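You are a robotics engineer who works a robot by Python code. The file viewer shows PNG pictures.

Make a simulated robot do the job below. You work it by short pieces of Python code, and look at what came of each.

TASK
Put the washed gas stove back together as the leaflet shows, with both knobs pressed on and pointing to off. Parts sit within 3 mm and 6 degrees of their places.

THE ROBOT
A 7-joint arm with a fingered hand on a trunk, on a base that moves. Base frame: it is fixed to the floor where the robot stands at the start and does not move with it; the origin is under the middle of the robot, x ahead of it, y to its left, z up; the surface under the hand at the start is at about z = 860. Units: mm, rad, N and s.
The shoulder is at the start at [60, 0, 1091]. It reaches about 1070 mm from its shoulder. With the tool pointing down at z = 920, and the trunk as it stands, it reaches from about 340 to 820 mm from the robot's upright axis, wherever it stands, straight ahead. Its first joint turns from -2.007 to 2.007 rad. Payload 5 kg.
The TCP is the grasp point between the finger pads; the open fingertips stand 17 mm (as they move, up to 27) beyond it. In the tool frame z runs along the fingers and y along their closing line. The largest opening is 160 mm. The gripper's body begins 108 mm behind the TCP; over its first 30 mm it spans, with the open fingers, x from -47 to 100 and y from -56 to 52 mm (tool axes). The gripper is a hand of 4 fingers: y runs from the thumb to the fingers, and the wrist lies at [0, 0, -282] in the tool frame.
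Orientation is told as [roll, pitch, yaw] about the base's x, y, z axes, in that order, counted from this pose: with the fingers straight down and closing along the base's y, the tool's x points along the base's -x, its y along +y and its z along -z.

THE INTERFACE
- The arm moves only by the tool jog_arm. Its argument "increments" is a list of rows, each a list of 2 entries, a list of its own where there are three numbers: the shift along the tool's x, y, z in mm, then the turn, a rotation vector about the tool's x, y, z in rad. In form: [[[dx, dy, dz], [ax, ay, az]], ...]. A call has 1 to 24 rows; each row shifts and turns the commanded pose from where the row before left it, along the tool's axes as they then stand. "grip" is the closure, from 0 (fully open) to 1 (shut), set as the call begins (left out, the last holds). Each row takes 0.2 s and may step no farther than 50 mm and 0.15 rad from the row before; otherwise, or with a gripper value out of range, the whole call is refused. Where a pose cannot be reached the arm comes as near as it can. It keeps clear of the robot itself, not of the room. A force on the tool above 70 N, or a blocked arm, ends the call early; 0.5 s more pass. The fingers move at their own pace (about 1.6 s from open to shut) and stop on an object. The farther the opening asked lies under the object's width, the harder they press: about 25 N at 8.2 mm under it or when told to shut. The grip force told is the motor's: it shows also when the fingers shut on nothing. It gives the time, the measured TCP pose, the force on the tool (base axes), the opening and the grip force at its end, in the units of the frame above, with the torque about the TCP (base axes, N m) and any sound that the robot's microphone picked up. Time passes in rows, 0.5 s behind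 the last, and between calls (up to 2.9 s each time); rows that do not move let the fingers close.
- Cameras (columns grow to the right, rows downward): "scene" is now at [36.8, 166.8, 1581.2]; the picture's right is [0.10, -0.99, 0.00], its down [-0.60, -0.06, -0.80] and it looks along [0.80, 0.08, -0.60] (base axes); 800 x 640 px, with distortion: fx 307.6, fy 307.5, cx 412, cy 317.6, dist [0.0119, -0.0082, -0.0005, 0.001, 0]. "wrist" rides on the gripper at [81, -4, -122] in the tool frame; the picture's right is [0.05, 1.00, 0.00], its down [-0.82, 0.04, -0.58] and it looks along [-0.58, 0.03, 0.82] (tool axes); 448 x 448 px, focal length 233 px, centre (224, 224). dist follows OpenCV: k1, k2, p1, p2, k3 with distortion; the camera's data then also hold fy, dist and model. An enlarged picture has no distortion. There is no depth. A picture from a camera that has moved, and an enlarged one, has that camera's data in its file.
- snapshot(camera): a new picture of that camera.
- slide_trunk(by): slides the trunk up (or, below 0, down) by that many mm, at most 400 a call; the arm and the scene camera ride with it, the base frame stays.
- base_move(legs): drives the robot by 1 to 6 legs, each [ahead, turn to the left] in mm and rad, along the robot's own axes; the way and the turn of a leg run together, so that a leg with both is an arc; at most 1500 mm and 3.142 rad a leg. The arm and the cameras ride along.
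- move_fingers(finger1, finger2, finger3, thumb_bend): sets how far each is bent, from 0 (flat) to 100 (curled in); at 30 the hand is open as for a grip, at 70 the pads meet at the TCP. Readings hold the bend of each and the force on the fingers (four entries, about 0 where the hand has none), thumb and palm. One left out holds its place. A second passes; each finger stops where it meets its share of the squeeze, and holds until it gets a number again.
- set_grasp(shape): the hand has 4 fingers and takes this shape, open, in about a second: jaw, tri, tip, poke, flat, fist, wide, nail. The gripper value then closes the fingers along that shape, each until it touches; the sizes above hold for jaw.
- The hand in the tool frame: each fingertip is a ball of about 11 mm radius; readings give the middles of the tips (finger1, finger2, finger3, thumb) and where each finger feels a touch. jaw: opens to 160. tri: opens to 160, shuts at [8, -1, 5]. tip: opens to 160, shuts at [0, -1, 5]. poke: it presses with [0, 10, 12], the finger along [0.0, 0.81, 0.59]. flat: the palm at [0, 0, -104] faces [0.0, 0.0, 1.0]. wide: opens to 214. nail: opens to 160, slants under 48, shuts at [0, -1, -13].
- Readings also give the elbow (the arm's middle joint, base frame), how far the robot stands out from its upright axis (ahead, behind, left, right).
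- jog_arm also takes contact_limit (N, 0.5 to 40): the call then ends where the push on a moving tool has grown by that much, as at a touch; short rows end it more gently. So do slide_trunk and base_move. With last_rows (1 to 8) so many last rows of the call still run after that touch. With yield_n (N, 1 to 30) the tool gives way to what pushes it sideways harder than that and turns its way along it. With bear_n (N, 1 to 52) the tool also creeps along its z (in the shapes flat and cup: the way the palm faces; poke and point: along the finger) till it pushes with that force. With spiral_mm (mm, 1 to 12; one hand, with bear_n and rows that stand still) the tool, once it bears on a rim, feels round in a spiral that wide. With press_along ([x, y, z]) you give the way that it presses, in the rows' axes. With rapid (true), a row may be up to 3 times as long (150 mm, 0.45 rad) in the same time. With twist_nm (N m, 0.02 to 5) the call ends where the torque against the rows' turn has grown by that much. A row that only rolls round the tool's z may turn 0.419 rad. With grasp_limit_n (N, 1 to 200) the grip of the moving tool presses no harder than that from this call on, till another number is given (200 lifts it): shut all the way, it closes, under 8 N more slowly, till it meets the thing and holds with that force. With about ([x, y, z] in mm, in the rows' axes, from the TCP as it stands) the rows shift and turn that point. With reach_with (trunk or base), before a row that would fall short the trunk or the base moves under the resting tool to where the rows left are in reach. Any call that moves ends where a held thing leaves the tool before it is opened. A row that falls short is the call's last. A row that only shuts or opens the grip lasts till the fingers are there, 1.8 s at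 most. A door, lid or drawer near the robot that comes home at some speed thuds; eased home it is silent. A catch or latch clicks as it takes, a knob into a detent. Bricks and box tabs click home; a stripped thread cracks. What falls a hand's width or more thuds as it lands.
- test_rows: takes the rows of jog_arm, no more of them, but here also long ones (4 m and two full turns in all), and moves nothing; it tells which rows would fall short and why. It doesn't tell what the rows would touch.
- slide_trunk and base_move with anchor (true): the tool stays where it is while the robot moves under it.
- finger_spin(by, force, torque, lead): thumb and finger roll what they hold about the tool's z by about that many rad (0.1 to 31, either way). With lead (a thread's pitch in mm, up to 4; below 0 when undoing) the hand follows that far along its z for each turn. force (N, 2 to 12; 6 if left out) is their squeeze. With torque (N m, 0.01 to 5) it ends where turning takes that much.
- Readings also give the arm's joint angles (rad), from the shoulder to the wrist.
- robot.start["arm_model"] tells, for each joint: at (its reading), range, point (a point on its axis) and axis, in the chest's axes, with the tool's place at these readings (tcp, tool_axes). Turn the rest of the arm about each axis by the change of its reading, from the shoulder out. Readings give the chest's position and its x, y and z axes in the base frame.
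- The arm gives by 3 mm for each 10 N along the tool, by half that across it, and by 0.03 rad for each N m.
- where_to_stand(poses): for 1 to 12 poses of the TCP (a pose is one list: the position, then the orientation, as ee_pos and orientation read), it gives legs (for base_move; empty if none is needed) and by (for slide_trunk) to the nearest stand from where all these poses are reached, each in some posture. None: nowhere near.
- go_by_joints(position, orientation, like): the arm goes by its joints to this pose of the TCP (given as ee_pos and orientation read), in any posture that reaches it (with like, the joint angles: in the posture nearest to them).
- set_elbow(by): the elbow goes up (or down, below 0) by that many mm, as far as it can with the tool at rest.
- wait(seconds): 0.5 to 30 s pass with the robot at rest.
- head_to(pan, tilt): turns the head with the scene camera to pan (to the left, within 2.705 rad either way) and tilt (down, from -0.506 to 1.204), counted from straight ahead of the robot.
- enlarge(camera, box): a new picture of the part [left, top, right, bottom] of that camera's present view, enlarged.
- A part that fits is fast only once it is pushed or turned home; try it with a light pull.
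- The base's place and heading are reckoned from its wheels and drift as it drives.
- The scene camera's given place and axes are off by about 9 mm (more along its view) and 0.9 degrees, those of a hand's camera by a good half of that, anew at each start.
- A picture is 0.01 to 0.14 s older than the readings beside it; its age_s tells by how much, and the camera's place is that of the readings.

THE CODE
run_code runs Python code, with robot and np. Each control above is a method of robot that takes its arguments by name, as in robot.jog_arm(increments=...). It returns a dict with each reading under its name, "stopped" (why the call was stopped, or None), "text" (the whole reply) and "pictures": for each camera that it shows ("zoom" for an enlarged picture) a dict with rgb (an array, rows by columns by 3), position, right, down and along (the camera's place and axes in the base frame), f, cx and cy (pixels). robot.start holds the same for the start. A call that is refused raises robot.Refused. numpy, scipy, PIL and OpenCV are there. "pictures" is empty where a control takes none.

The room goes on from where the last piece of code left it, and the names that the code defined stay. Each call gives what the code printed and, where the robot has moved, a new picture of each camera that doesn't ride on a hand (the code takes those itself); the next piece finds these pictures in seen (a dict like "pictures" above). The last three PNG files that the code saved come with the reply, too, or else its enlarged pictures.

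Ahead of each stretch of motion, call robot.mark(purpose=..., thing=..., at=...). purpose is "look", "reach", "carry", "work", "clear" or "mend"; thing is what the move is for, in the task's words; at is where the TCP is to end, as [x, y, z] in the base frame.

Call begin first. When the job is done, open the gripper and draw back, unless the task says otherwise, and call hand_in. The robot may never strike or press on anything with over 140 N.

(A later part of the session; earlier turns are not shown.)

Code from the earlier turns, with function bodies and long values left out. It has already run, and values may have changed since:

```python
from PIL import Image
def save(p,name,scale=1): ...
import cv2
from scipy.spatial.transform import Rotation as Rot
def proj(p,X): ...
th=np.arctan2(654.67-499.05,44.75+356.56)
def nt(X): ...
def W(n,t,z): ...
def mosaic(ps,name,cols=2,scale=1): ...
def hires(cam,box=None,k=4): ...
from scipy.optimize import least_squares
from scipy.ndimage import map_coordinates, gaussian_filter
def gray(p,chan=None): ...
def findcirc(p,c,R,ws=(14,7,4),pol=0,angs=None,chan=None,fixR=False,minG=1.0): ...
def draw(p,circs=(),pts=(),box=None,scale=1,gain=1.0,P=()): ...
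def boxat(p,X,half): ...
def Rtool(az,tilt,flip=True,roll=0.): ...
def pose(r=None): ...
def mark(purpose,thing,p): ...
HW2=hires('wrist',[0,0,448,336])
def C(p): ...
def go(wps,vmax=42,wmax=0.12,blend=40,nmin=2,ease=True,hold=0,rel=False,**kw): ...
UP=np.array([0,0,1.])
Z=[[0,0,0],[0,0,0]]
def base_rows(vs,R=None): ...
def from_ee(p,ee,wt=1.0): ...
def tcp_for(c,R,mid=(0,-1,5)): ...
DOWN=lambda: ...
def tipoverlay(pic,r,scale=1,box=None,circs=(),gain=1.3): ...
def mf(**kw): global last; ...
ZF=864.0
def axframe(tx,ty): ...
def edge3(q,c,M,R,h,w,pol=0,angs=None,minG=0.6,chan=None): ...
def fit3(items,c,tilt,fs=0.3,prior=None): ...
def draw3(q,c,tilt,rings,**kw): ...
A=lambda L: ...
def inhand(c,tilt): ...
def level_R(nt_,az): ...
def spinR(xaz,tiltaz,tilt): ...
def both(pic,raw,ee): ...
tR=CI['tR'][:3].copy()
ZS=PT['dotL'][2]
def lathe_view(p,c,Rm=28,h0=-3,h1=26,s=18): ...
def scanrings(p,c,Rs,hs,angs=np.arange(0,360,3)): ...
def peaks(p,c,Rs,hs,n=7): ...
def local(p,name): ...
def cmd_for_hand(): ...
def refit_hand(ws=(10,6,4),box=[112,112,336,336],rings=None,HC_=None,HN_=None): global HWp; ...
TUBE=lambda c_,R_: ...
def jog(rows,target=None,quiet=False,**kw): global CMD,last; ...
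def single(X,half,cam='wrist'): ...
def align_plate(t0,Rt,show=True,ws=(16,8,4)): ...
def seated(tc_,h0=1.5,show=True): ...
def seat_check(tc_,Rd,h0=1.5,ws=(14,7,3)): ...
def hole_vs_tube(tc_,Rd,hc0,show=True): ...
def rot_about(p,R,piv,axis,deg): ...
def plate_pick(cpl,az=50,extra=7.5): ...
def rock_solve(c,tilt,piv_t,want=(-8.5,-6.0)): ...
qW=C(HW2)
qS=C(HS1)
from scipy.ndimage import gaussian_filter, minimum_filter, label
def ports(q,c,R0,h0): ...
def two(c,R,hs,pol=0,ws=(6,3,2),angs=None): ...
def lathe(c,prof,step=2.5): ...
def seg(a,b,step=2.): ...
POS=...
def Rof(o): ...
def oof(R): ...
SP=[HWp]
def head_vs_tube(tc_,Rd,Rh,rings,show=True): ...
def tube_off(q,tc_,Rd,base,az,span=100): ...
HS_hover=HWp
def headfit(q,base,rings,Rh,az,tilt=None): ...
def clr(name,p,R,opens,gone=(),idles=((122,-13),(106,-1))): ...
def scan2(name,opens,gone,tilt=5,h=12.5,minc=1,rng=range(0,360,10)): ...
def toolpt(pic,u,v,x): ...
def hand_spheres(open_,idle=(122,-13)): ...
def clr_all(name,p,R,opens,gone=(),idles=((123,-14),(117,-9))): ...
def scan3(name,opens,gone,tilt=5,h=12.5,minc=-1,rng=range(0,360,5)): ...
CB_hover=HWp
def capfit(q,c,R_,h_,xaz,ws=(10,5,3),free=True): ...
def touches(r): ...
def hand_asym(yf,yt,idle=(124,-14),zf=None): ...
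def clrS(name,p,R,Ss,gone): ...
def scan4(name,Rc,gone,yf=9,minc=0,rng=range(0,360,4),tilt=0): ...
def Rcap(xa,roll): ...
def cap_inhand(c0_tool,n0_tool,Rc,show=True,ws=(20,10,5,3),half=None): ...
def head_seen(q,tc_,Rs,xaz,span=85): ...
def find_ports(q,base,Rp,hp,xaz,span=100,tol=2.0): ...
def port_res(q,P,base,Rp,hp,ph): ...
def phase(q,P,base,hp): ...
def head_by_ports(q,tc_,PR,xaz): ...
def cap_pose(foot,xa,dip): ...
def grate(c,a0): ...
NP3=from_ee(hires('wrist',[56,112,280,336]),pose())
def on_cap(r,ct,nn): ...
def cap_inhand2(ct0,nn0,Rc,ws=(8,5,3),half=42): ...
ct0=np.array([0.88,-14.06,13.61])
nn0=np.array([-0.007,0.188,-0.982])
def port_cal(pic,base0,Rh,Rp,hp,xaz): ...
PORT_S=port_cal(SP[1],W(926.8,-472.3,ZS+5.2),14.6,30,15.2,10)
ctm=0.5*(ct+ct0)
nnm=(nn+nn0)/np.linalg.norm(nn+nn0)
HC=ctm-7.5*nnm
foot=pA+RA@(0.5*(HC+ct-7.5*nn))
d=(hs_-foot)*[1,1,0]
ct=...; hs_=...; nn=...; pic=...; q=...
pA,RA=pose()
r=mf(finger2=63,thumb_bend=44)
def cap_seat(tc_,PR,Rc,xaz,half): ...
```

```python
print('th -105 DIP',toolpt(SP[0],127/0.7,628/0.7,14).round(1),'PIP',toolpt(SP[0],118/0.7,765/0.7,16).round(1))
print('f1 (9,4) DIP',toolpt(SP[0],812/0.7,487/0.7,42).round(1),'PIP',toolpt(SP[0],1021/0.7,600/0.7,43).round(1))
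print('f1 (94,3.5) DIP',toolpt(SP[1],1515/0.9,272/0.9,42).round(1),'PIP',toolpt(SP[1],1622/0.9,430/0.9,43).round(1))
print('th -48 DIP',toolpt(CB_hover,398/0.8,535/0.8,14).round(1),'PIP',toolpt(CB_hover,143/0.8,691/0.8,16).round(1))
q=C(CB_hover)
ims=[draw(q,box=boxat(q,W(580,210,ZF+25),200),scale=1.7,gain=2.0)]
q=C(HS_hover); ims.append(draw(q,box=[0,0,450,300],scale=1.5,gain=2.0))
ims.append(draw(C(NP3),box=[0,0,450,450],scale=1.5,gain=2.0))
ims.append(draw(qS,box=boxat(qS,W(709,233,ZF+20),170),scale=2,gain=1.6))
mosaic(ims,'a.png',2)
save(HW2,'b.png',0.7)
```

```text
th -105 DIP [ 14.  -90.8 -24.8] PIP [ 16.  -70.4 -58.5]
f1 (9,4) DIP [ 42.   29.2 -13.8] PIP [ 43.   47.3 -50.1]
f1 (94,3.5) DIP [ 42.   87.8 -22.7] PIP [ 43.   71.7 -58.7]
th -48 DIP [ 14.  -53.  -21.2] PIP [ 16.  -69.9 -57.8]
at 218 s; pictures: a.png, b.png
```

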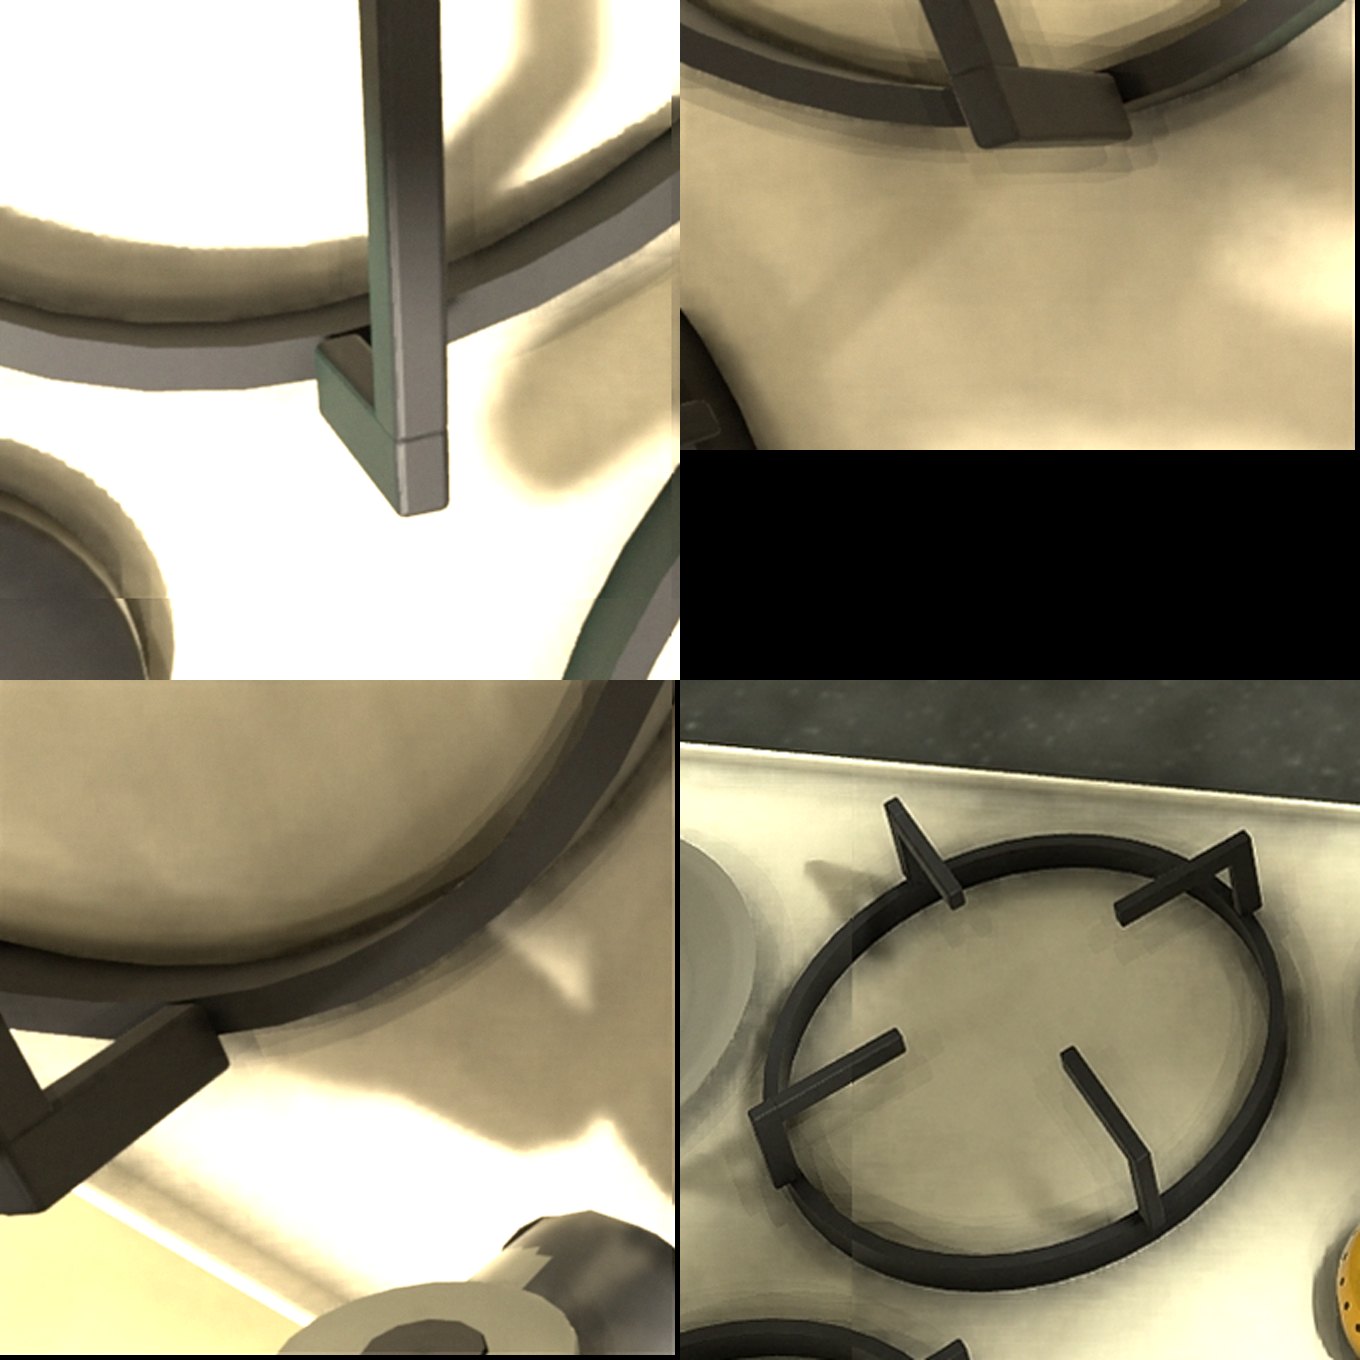

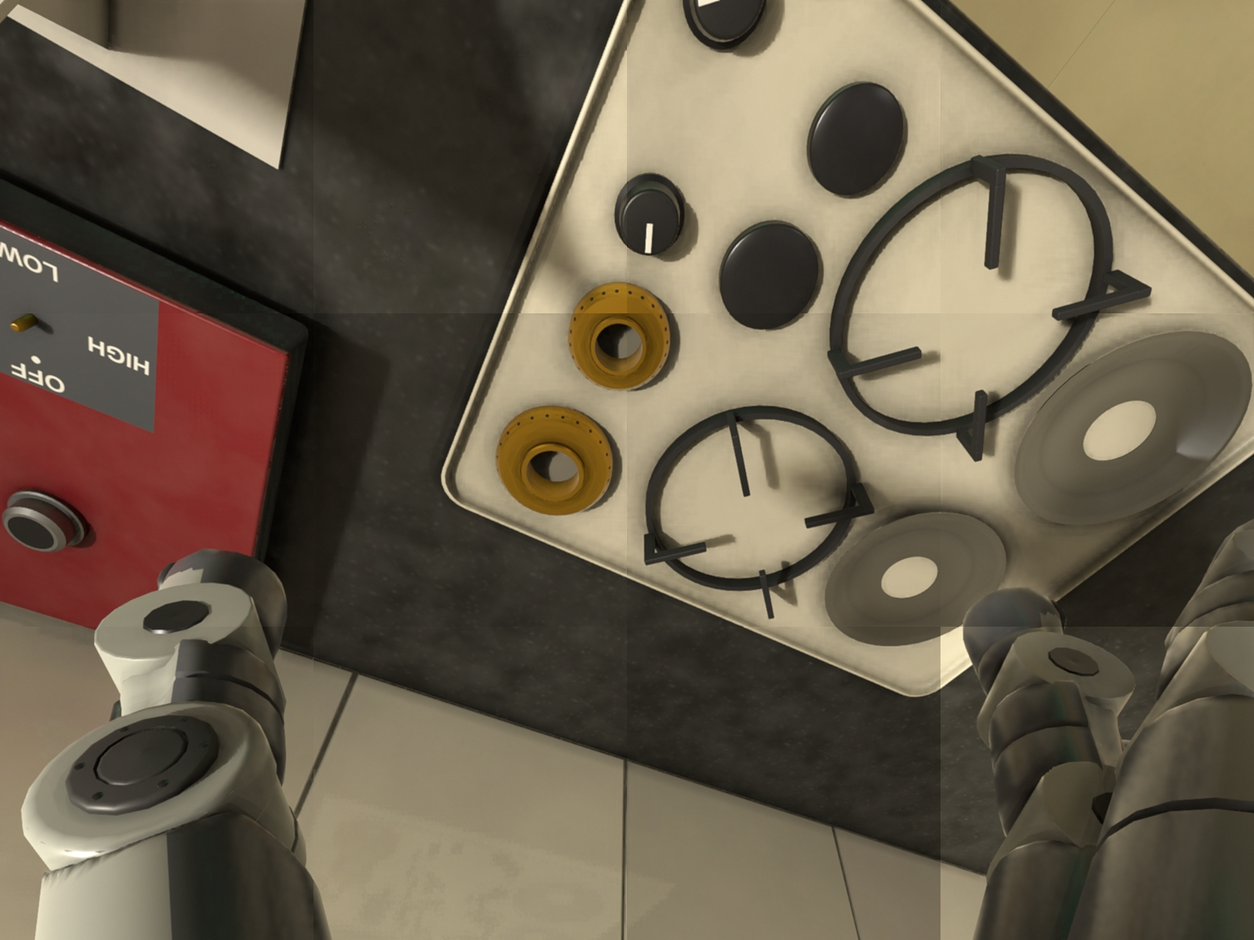

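```python
GD=dict(ri=73.5,ro=80.,hb=1.5,ht=10.,pi=75.,po=84.,H=42.,ai=35.,ah=7.,w=2.5)
GK=list(GD)
def grate_geo(d):
    """convex pieces and edge samples (point, tangent), in the grate's frame"""
    pcs=[]; E=[]; Tg=[]
    def box(a,r0,r1,z0,z1):
        e=np.array([np.cos(a),np.sin(a),0]); s=np.array([-e[1],e[0],0]); k=np.array([0,0,1.])
        pcs.append(np.array([e*r_+s*w+k*z for r_ in (r0,r1) for w in (-d['w'],d['w']) for z in (z0,z1)]))
        for w in (-d['w'],d['w']):
            for z in (z0,z1):
                for u in np.linspace(.1,.9,9 if r1-r0>20 else 2): E.append(e*(r0+u*(r1-r0))+s*w+k*z); Tg.append(e)
            for r_ in (r0,r1):
                for u in np.linspace(.15,.85,7 if z1-z0>20 else 2): E.append(e*r_+s*w+k*(z0+u*(z1-z0))); Tg.append(k)
        for r_ in (r0,r1):
            for z in (z0,z1):
                for w in (-.4,0,.4): E.append(e*r_+s*w*d['w']+k*z); Tg.append(s)
    for k in range(4): box(k*np.pi/2,d['pi'],d['po'],0,d['H']); box(k*np.pi/2,d['ai'],d['pi']+1,d['H']-d['ah'],d['H'])
    aa=np.radians(np.arange(0,361,5.))
    for a,b in zip(aa[:-1],aa[1:]):
        pcs.append(np.array([[r_*np.cos(x),r_*np.sin(x),z] for x in (a-.002,b+.002) for r_ in (d['ri'],d['ro']) for z in (d['hb'],d['ht'])]))
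        for r_ in (d['ri'],d['ro']):
            for z in (d['hb'],d['ht']): E.append([r_*np.cos(a),r_*np.sin(a),z]); Tg.append([-np.sin(a),np.cos(a),0])
    return pcs,np.array(E),np.array(Tg)
def gframe(x):   # x: n,t,z,yaw(deg from N),tx,ty
    return W(x[0],x[1],x[2]),axframe(x[4],x[5])@Rot.from_rotvec([0,0,th+np.radians(x[3])]).as_matrix()
def g_obs(q,x,d,w,chan=None,minG=1.0,hide=None):
    pcs,E,Tg=grate_geo(d); c,M=gframe(x); H_,W_=q['rgb'].shape[:2]; m=np.zeros((H_,W_),np.uint8)
    for P in pcs:
        X=c+P@M.T
        if ((X-q['position'])@q['along']).min()<20: continue
        cv2.fillConvexPoly(m,cv2.convexHull(np.round((proj(q,X)-.5)*16).astype(np.int32)),1,cv2.LINE_8,4)
    X=c+E@M.T; uv=proj(q,X); tg=proj(q,X+0.3*Tg@M.T)-uv; L=np.linalg.norm(tg,axis=1); nr=np.c_[tg[:,1],-tg[:,0]]/np.maximum(L,1e-9)[:,None]
    g=gray(q,chan); s=np.arange(-w,w+.01,.25); out=[]
    at=lambda p: m[int(p[1]),int(p[0])]
    for i in range(len(E)):
        if (X[i]-q['position'])@q['along']<20 or min(uv[i])<w+6 or uv[i,0]>W_-w-6 or uv[i,1]>H_-w-6: continue
        if hide is not None and hide[int(uv[i,1]),int(uv[i,0])]: continue
        a,b=at(uv[i]+1.6*nr[i]),at(uv[i]-1.6*nr[i])
        if a==b: continue
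        n_=nr[i]*(1 if b else -1)
        if at(uv[i]+(w+1)*n_): continue
        pts=uv[i]+s[:,None]*n_; pr=map_coordinates(g,[pts[:,1]-.5,pts[:,0]-.5],order=1); gr=np.gradient(gaussian_filter(np.sqrt(pr)*16,2),.25); k=np.argmax(gr)
        if 1<k<len(s)-2 and gr[k]>minG: out.append((i,n_,pts[k]))
    return np.array([o[0] for o in out]),np.array([o[1] for o in out]),np.array([o[2] for o in out])
def g_res(q,x,E,ob):
    c,M=gframe(x); X=c+E[ob[0]]@M.T; sc=((X-q['position'])@q['along'])/q['f']
    return ((proj(q,X)-ob[2])*ob[1]).sum(1)*sc
def hand_mask(pic,r=None,extra=4):
    return None
views=[(qW,'g1'),(qW,'g2'),(qS,'g1'),(qS,'g2'),(C(CB_hover),'g2')]
xs=[np.array([*POS[k],ZF,45.,0,0]) for _,k in views]; d=dict(GD)
for w_mm in (3.0,2.0,1.2):
    obs=[g_obs(q,x,d,max(2.5,w_mm*q['f']/np.linalg.norm(q['position']-gframe(x)[0])),minG=2) for (q,_),x in zip(views,xs)]
    def f(v):
        dd=dict(zip(GK,v[:len(GK)])); E=grate_geo(dd)[1]; out=[]
        for j,((q,_),ob) in enumerate(zip(views,obs)):
            u=v[len(GK)+3*j:len(GK)+3*j+3]; out.append(g_res(q,[u[0],u[1],ZF,u[2],0,0],E,ob))
        return np.concatenate(out)
    s_=least_squares(f,np.r_[[d[k] for k in GK],np.concatenate([x[[0,1,3]] for x in xs])],loss='cauchy',f_scale=0.25)
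    d=dict(zip(GK,s_.x[:len(GK)])); xs=[np.array([u[0],u[1],ZF,u[2],0,0]) for u in s_.x[len(GK):].reshape(-1,3)]
    print({k:round(float(v),1) for k,v in d.items()},np.median(np.abs(s_.fun)).round(2),[len(o[0]) for o in obs])
for x in xs: print(x[:4])
GD=d
ims=[]
for j in (0,3,4):
    q=views[j][0]; c,M=gframe(xs[j]); E=grate_geo(d)[1]; hp=110*q['f']/((c-q['position'])@q['along'])*1.15
    ims.append(draw(q,P=[proj(q,c+E[obs[j][0]]@M.T)],box=boxat(q,c+[0,0,15],hp),scale=330/hp,gain=1.3))
mosaic(ims,'a.png',2)
```

```text
Traceback (most recent call last):
  File "code147", line 60, in <module>
    s_=least_squares(f,np.r_[[d[k] for k in GK],np.concatenate([x[[0,1,3]] for x in xs])],loss='cauchy',f_scale=0.25)
  File "code147", line 58, in f
    u=v[len(GK)+3*j:len(GK)+3*j+3]; out.append(g_res(q,[u[0],u[1],ZF,u[2],0,0],E,ob))
                                               ~~~~~^^^^^^^^^^^^^^^^^^^^^^^^^^^^^^^^
  File "code147", line 47, in g_res
    c,M=gframe(x); X=c+E[ob[0]]@M.T; sc=((X-q['position'])@q['along'])/q['f']
                       ~^^^^^^^
IndexError: index 593 is out of bounds for axis 0 with size 592
at 218 s; pictures: none, as the robot has not moved
```

```python
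def grate_geo(d):
    pcs=[]; E=[]; Tg=[]
    def box(a,r0,r1,z0,z1,nr_,nz_):
        e=np.array([np.cos(a),np.sin(a),0]); s=np.array([-e[1],e[0],0]); k=np.array([0,0,1.])
        pcs.append(np.array([e*r_+s*w+k*z for r_ in (r0,r1) for w in (-d['w'],d['w']) for z in (z0,z1)]))
        for w in (-d['w'],d['w']):
            for z in (z0,z1):
                for u in np.linspace(.15,.85,nr_): E.append(e*(r0+u*(r1-r0))+s*w+k*z); Tg.append(e)
            for r_ in (r0,r1):
                for u in np.linspace(.2,.8,nz_): E.append(e*r_+s*w+k*(z0+u*(z1-z0))); Tg.append(k)
        for r_ in (r0,r1):
            for z in (z0,z1):
                for w in (-.3,0.3): E.append(e*r_+s*w*d['w']+k*z); Tg.append(s)
    for k in range(4): box(k*np.pi/2,d['pi'],d['po'],0,d['H'],2,7); box(k*np.pi/2,d['ai'],d['pi']+1,d['H']-d['ah'],d['H'],9,2)
    aa=np.radians(np.arange(0,361,5.))
    for a,b in zip(aa[:-1],aa[1:]):
        pcs.append(np.array([[r_*np.cos(x),r_*np.sin(x),z] for x in (a-.002,b+.002) for r_ in (d['ri'],d['ro']) for z in (d['hb'],d['ht'])]))
        for r_ in (d['ri'],d['ro']):
            for z in (d['hb'],d['ht']): E.append([r_*np.cos(a),r_*np.sin(a),z]); Tg.append([-np.sin(a),np.cos(a),0])
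    return pcs,np.array(E),np.array(Tg)
GD=dict(ri=73.5,ro=80.,hb=1.5,ht=10.,pi=75.,po=84.,H=42.,ai=35.,ah=7.,w=2.5)
xs=[np.array([*POS[k],ZF,45.,0,0]) for _,k in views]; d=dict(GD)
for w_mm in (3.5,2.5,1.8,1.2):
    obs=[g_obs(q,x,d,max(2.5,w_mm*q['f']/np.linalg.norm(q['position']-gframe(x)[0])),minG=2) for (q,_),x in zip(views,xs)]
    def f(v):
        dd=dict(zip(GK,v[:len(GK)])); E=grate_geo(dd)[1]; out=[0.1*(v[:len(GK)]-[GD[k] for k in GK])]
        for j,((q,_),ob) in enumerate(zip(views,obs)):
            u=v[len(GK)+3*j:len(GK)+3*j+3]; out.append(g_res(q,[u[0],u[1],ZF,u[2],0,0],E,ob))
        return np.concatenate(out)
    s_=least_squares(f,np.r_[[d[k] for k in GK],np.concatenate([x[[0,1,3]] for x in xs])],loss='soft_l1' if w_mm>2 else 'cauchy',f_scale=0.3)
    d=dict(zip(GK,s_.x[:len(GK)])); xs=[np.array([u[0],u[1],ZF,u[2],0,0]) for u in s_.x[len(GK):].reshape(-1,3)]
    print({k:round(float(v),1) for k,v in d.items()},np.median(np.abs(s_.fun)).round(2),[len(o[0]) for o in obs])
for x in xs: print(x[:4])
GD=d
ims=[]
for j in (0,1,3,4):
    q=views[j][0]; c,M=gframe(xs[j]); E=grate_geo(d)[1]; hp=110*q['f']/((c-q['position'])@q['along'])*1.15
    ims.append(draw(q,P=[proj(q,c+E[obs[j][0]]@M.T)],box=boxat(q,c+[0,0,15],hp),scale=330/hp,gain=1.3))
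mosaic(ims,'a.png',2)
```

```text
{'ri': 74.2, 'ro': 79.2, 'hb': 0.6, 'ht': 11.2, 'pi': 75.2, 'po': 82.8, 'H': 44.6, 'ai': 36.3, 'ah': 6.7, 'w': 2.3} 0.18 [306, 237, 255, 305, 75]
{'ri': 74.2, 'ro': 79.1, 'hb': 0.6, 'ht': 11.5, 'pi': 75.4, 'po': 82.7, 'H': 45.0, 'ai': 36.3, 'ah': 6.6, 'w': 2.3} 0.12 [314, 247, 257, 310, 78]
{'ri': 74.5, 'ro': 79.0, 'hb': 0.3, 'ht': 11.6, 'pi': 75.4, 'po': 82.7, 'H': 45.1, 'ai': 36.3, 'ah': 6.6, 'w': 2.3} 0.1 [304, 243, 262, 300, 76]
{'ri': 74.5, 'ro': 79.0, 'hb': 0.5, 'ht': 11.8, 'pi': 75.4, 'po': 82.7, 'H': 45.3, 'ai': 36.3, 'ah': 6.6, 'w': 2.3} 0.12 [301, 226, 266, 298, 77]
[709.45 233.54 864.    46.15]
[530.17 262.48 864.    46.13]
[709.32 232.71 864.    46.09]
[530.01 261.77 864.    46.09]
[529.81 261.54 864.    46.12]
at 218 s; pictures: a.png
```

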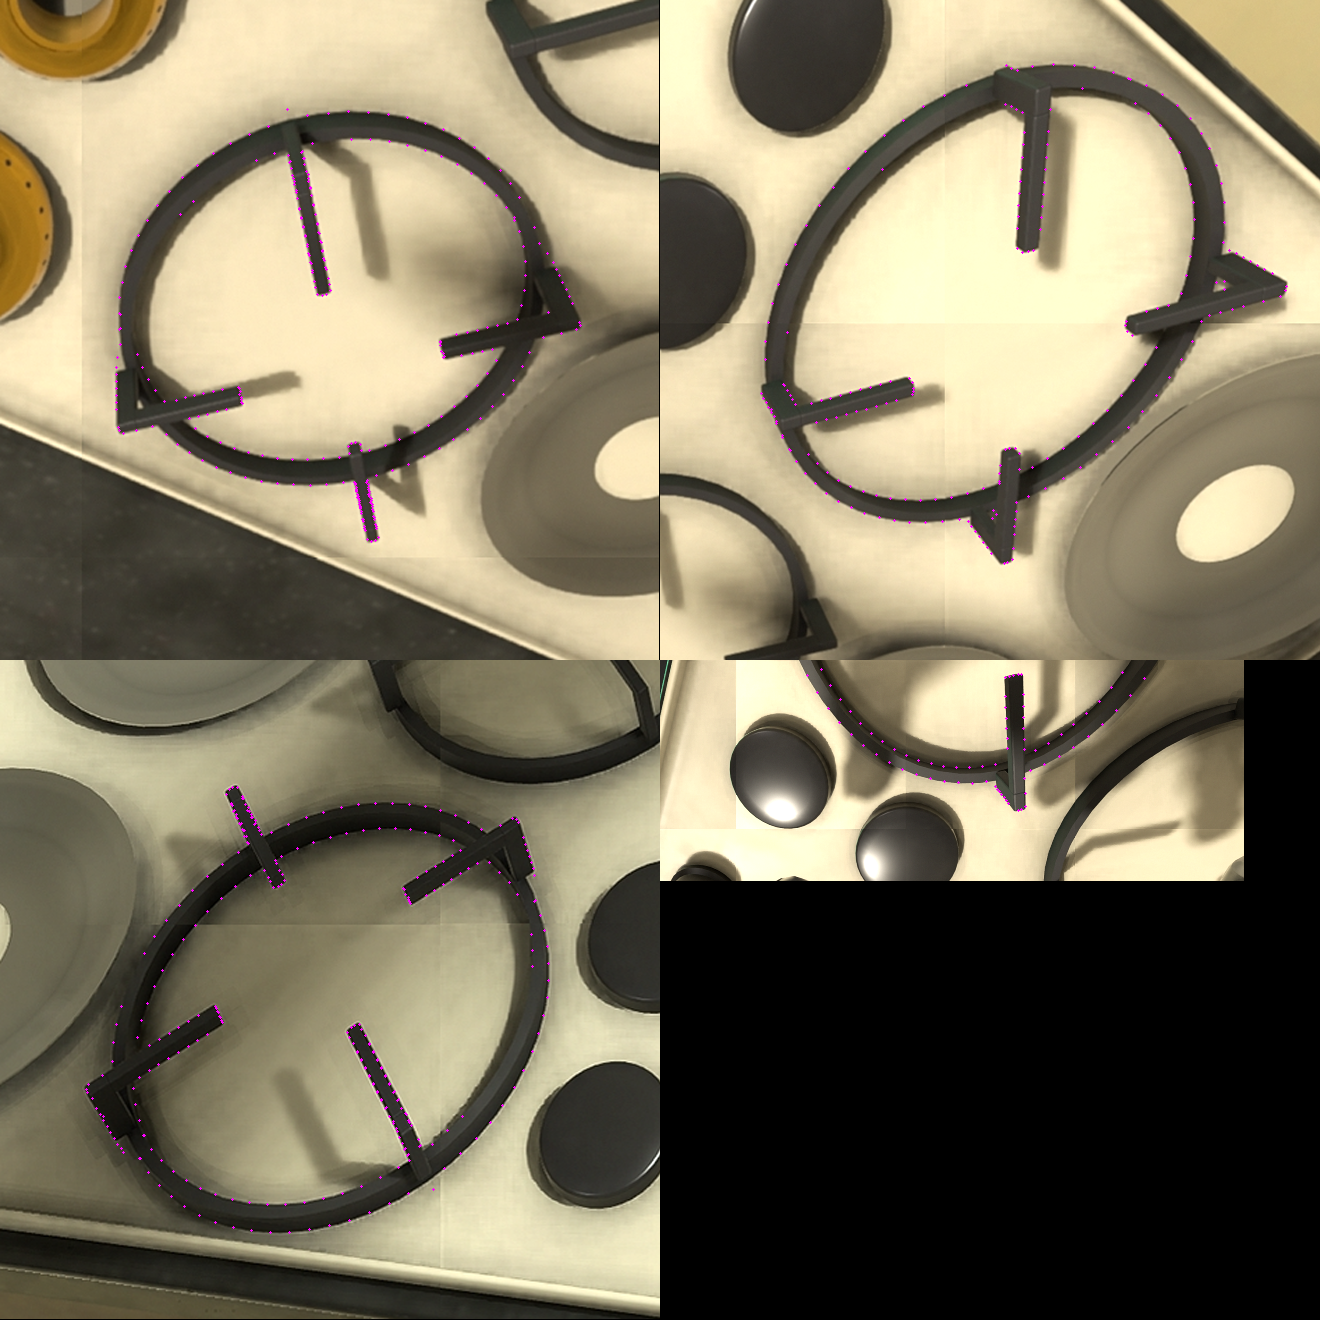

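```python
G1=np.array([709.4,233.1,ZF,46.12,0,0]); G2=np.array([530.0,261.9,ZF,46.1,0,0])
RG=Rtool(46.12,0,True); midg=np.array([0,3.0,3.5])
gG=tcp_for(W(G1[0],G1[1],ZF+40),RG,midg)
pA,RA=pose()
mark('reach','grate',gG)
r=mf(finger2=18,thumb_bend=26)
if max(r['finger forces'])<1:
    r=go([(pA+W(-8,10,42),Rcap(16,-5)),(W(860,-100,1020),Rcap(35,0)),(gG+W(15,-35,85),RG),(gG+[0,0,30],RG)],vmax=44,blend=45,hold=1,grasp_limit_n=42)
    print(r['bend']); touches(r)
    GP=from_ee(hires('wrist',[0,0,448,448]),pose()); Image.fromarray(tipoverlay(GP,r,gain=1.2,scale=0.7)).save('a.png')
```

```text
t=218.9 stop=None nt=[ 928.6  -484.08  975.4 ] F=[0.6 0.2 0.1] T=[ 0.    0.02 -0.01] w=185.9 gf=0.0 ff=[0.0, 0.0, 0.0, 0.0, 0.1, 0.0]
   q [0.147, 1.138, -0.414, 0.773, -0.126, 1.424, 0.531] elbow [ 556.67 -307.25 1329.  ] chest z 1197.4 tips [[29.1, 128.1, -18.7], [-0.1, 56.2, 8.9], [-29.5, 126.0, -15.8], [-0.1, -70.1, 8.2]]
   >> mean force: [0.04, 0.13, -0.14]
   bend [0.0, 47.0, 0.0, 53.0]
t=223.8 stop=None nt=[707.57 237.87 937.9 ] F=[-0.4  0.2  0.9] T=[ 0.03 -0.01 -0.01] w=210.4 gf=0.0 ff=[0.0, 0.0, 0.1, 0.0, 0.1, 0.0] err=[0.33 2.69 0.4 ] rot=[-0.27 -0.2  -0.07]
   q [-0.836, 1.018, -0.22, 1.059, -0.148, 1.281, 1.068] elbow [ 423.54    8.55 1369.2 ] chest z 1197.8 tips [[30.3, 125.1, -15.2], [0.4, 104.6, -0.9], [-29.5, 126.0, -15.8], [-0.2, -97.7, 1.7]]
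   >> joints allow a turn about the tool's z of: [2.618, -4.363]
[0.0, 19.0, 0.0, 30.0]
   f1 ball nt [818.63 172.94  89.63]
   f2 ball nt [783.14 165.57  75.32]
   f3 ball nt [777.78 129.27  90.42]
   th ball nt [637.1  305.53  71.71]
at 224 s; pictures: scene, a.png
```

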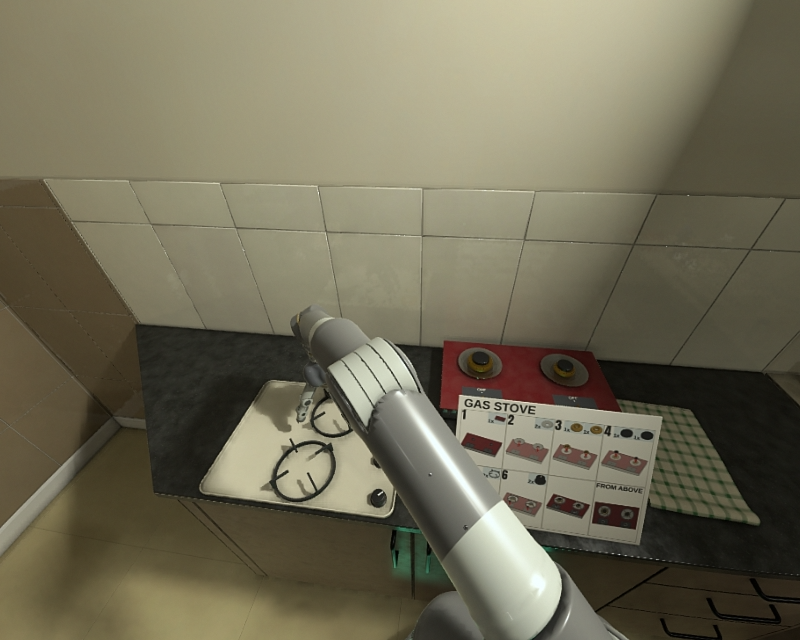

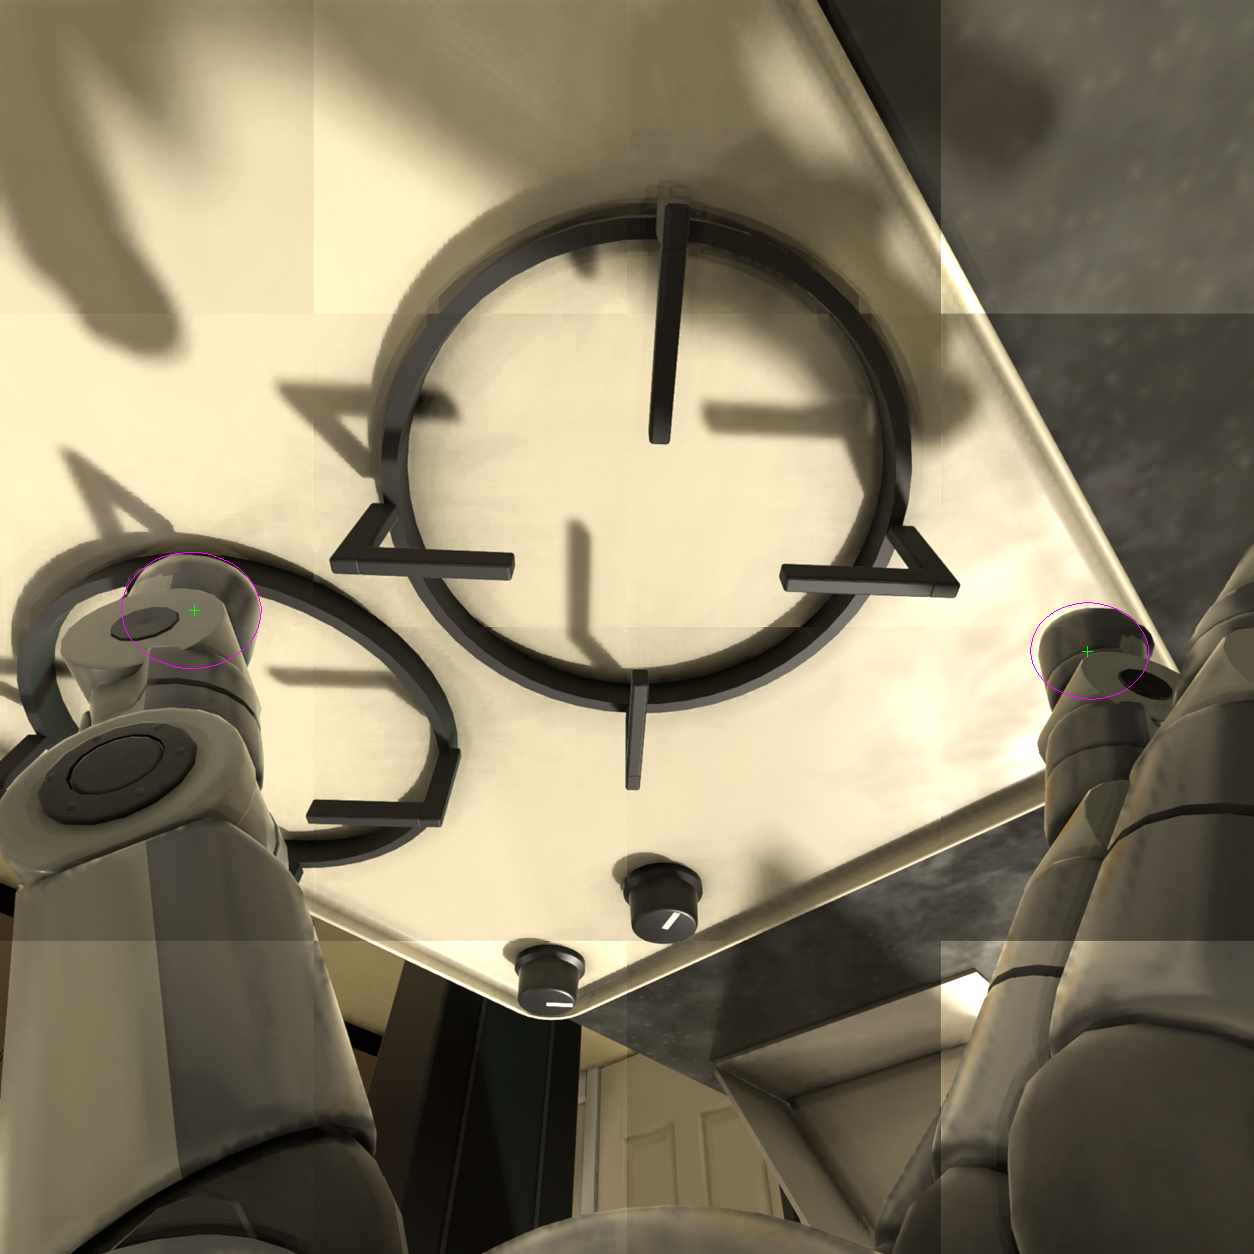

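```python
def g_fit(q,x,free=(0,1,2,3,4,5),wm=(4,2.5,1.2),chan=None,minG=2,hide=None,show=True,dims=False):
    x=np.array(x,float); E=grate_geo(GD)[1]; free=list(free); sc=np.array([1,1,1,.7,.012,.012])
    for w_mm in wm:
        ob=g_obs(q,x,GD,max(2.5,w_mm*q['f']/np.linalg.norm(q['position']-gframe(x)[0])),chan,minG,hide)
        def f(v): y=x.copy(); y[free]=v; return g_res(q,y,E,ob)
        s_=least_squares(f,x[free],loss='soft_l1',f_scale=0.3,x_scale=sc[free]); s_=least_squares(f,s_.x,loss='cauchy',f_scale=0.25,x_scale=sc[free]); x[free]=s_.x
    c,M=gframe(x); print('grate',x[:4].round(1),'normal',nt(M[:,2]).round(3).tolist(),'tilt',np.degrees(np.hypot(*x[4:])).round(1),'res',np.median(np.abs(s_.fun)).round(2),len(ob[0]))
    if show: Image.fromarray(draw(q,P=[proj(q,c+E[ob[0]]@M.T)],scale=1100/q['rgb'].shape[1],gain=1.3)).save('a.png')
    return x
def g_tool(x):
    p_,R_=pose(); c,M=gframe(x); ct_=R_.T@(c-p_); Mt=R_.T@M
    posts=sorted([ct_+Mt@np.array([83*np.cos(a),83*np.sin(a),45.3]) for a in np.arange(4)*np.pi/2],key=lambda v:v[1])
    print('  in tool: foot centre',ct_,'post corners',posts[0],posts[-1]); return ct_,Mt
x=g_fit(C(GP),G1); x=g_fit(C(GP),G1,free=(0,1,3)); g_tool(x)
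G1=x.copy()
RG=Rtool(G1[3],0,True); midg=np.array([0.1,2.6,1.5]); gG=tcp_for(W(G1[0],G1[1],ZF+39),RG,midg)
r=go([(gG,RG)],vmax=14,hold=1); touches(r)
GP=from_ee(hires('wrist',[0,0,448,336]),pose()); x=g_fit(C(GP),G1,free=(0,1,3)); g_tool(x)
```

```text
grate [709.6 232.3 864.4  46.1] normal [-0.003, -0.001, 1.0] tilt 0.2 res 0.1 251
grate [709.5 232.2 864.   46.1] normal [0.0, 0.0, 1.0] tilt 0.0 res 0.13 249
  in tool: foot centre [-2.53  4.98 73.93] post corners [ -2.76 -77.79  28.22] [-2.57 88.21 29.05]
t=224.9 stop=None nt=[707.07 234.1  902.6 ] F=[0.8 0.6 0.9] T=[-0.03  0.01 -0.03] w=210.4 gf=0.1 ff=[0.0, 0.1, 0.1, 0.0, 0.0, 0.0] err=[-0.5   0.19 -1.9 ] rot=[ 0.08  0.34 -0.01]
   q [-0.826, 1.054, -0.208, 1.082, -0.115, 1.204, 1.082] elbow [ 427.69    9.84 1357.3 ] chest z 1197.8 tips [[30.3, 125.1, -15.2], [0.4, 104.6, -0.9], [-29.5, 126.0, -15.8], [-0.2, -97.7, 1.7]]
   >> joints allow a turn about the tool's z of: [2.618, -4.538]
   f1 ball nt [818.3  169.14  53.02]
   f2 ball nt [782.72 161.86  38.87]
   f3 ball nt [777.49 125.42  53.67]
   th ball nt [636.52 301.7   37.49]
grate [709.7 232.6 864.   46.2] normal [0.0, 0.0, 1.0] tilt 0.0 res 0.2 245
  in tool: foot centre [ 0.79  3.11 38.58] post corners [  0.61 -80.16  -6.22] [ 0.87 85.84 -7.22]
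at 225 s; pictures: scene, a.png
```

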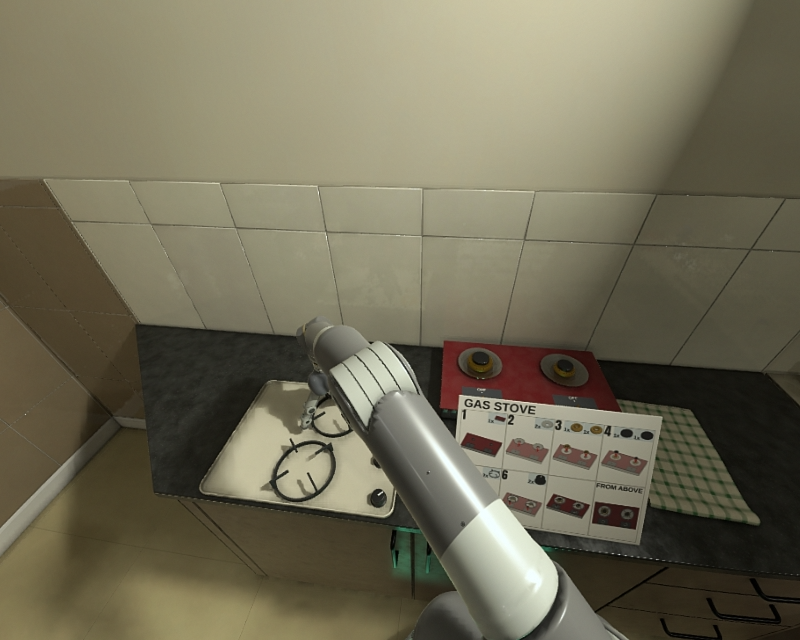

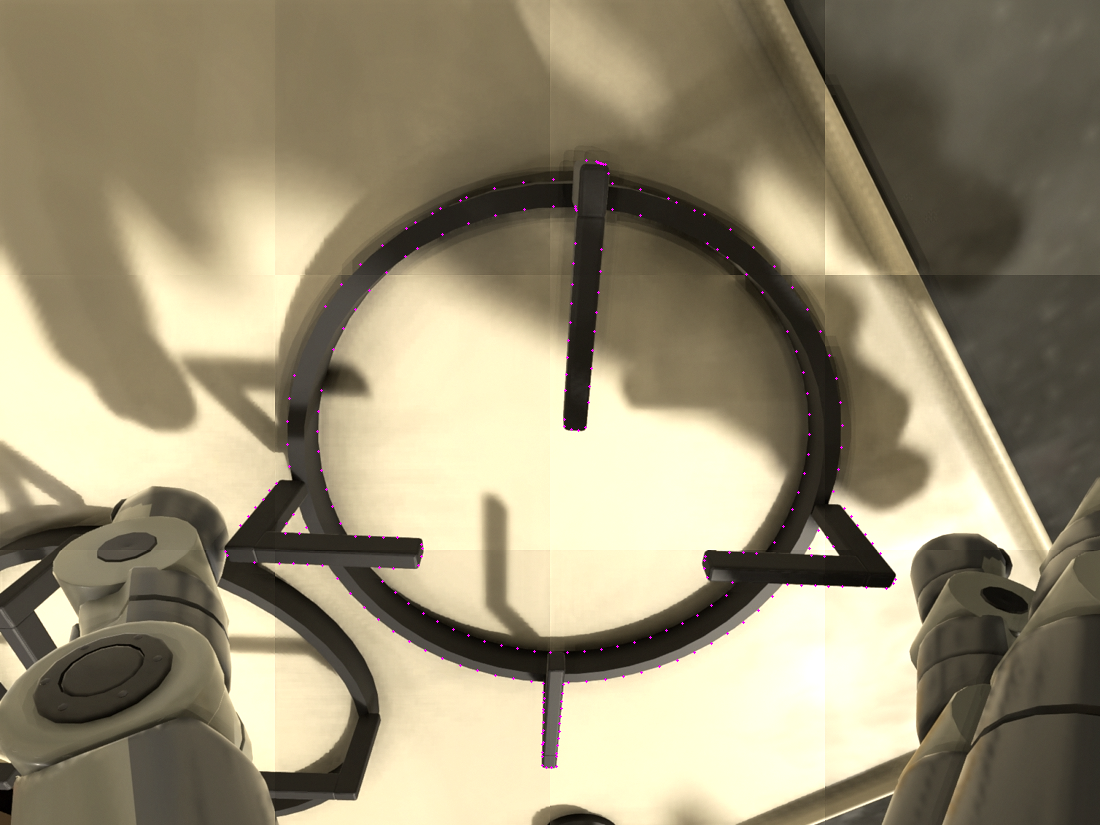

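```python
r=mf(finger2=33,thumb_bend=37); touches(r)
GP=from_ee(hires('wrist',[0,0,448,336]),pose()); x=g_fit(C(GP),G1); g_tool(x)
```

```text
t=226.2 stop=None nt=[707.57 234.01 902.5 ] F=[ 1.4 -0.1  0. ] T=[-0.11 -0.15  0.01] w=209.8 gf=4.9 ff=[0.0, 6.1, 0.0, 0.0, 4.0, 0.1]
   q [-0.827, 1.054, -0.209, 1.082, -0.117, 1.203, 1.086] elbow [ 428.61   13.88 1355.5 ] chest z 1197.8 tips [[30.3, 125.1, -15.2], [0.5, 90.2, 4.8], [-29.5, 126.0, -15.8], [-0.5, -97.0, -0.1]]
   >> mean force: [1.16, -0.5, -0.2]
   >> touch: [-, [0.0, 80.8, -7.0], -, [-0.1, -85.1, -6.8]]
   bend [0.0, 30.0, 0.0, 32.0]
   f1 ball nt [818.75 169.06  53.35]
   f2 ball nt [772.91 171.84  33.43] touch h 45.3 d [ -0.5  -9.4 -11.8]
   f3 ball nt [777.93 125.35  53.89]
   th ball nt [637.33 300.9   38.89] touch h 45.6 d [ 0.4 11.9 -6.7]
grate [706.3 235.4 863.5  46.2] normal [0.001, -0.003, 1.0] tilt 0.2 res 0.11 271
  in tool: foot centre [ 0.13 -1.75 38.97] post corners [ -0.03 -84.76  -6.3 ] [ 0.25 81.24 -6.36]
at 226 s; pictures: scene, a.png
```

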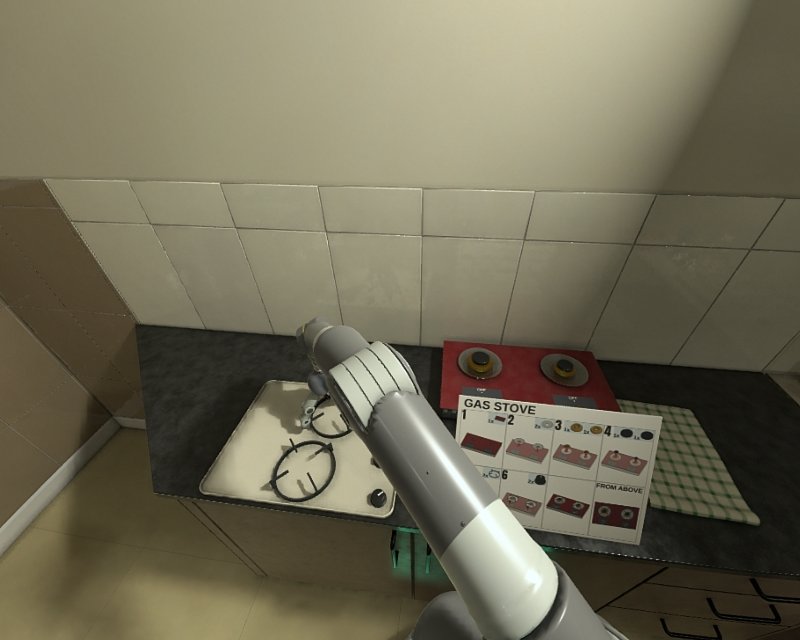

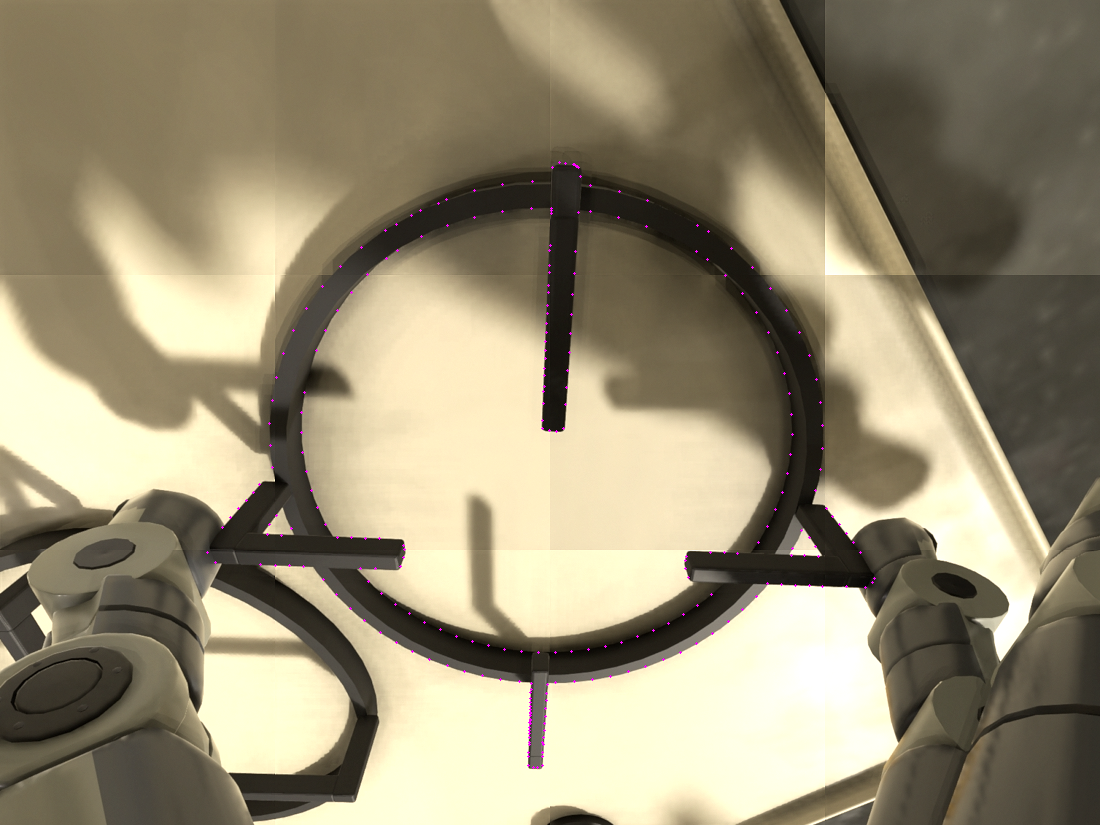

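```python
r=jog([Z,Z]); touches(r); print(r['bend'])
if min(r['finger forces'][1],r['finger forces'][4])>8:
    mark('carry','grate',np.array([tR[0],tR[1],ZS+39]))
    r=jog(base_rows([[0,0,d] for d in (1,2,3,4,3)])+[Z,Z]); touches(r); print(r['bend'])
GP=from_ee(hires('wrist',[0,0,448,336]),pose()); pA,RA=pose(); x0=x.copy(); x0[2]=ZF+max(0,pA[2]-902.5); x=g_fit(C(GP),x0,wm=(6,4,2,1.2)); g_tool(x)
```

```text
t=226.7 stop=None nt=[707.33 234.21 902.4 ] F=[ 1.4 -0.6 -0.4] T=[-0.1  -0.1  -0.01] w=209.7 gf=4.9 ff=[0.1, 5.8, 0.0, 0.0, 4.1, 0.1]
   q [-0.827, 1.054, -0.209, 1.082, -0.117, 1.203, 1.086] elbow [ 428.76   11.78 1354.4 ] chest z 1197.8 tips [[30.3, 125.1, -15.2], [0.5, 90.2, 4.8], [-29.5, 126.0, -15.8], [-0.5, -97.0, -0.1]]
   >> mean force: [1.73, -0.65, 0.06]
   >> touch: [-, [-0.2, 81.1, -6.7], -, [-0.7, -84.9, -7.7]]
   >> joints allow a turn about the tool's z of: [2.618, -4.538]
   f1 ball nt [818.48 169.29  53.51]
   f2 ball nt [772.67 172.04  33.51] touch h 45.0 d [ -0.7  -9.1 -11.5]
   f3 ball nt [777.67 125.57  54.04]
   th ball nt [637.08 301.11  38.6 ] touch h 46.2 d [-0.2 12.1 -7.6]
[0.0, 30.0, 0.0, 32.0]
grate [706.1 235.6 863.6  46.2] normal [-0.0, -0.002, 1.0] tilt 0.1 res 0.11 278
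  in tool: foot centre [ 0.13 -1.83 38.84] post corners [ -0.02 -84.82  -6.49] [ 0.25 81.18 -6.43]
at 227 s; pictures: scene, a.png
```

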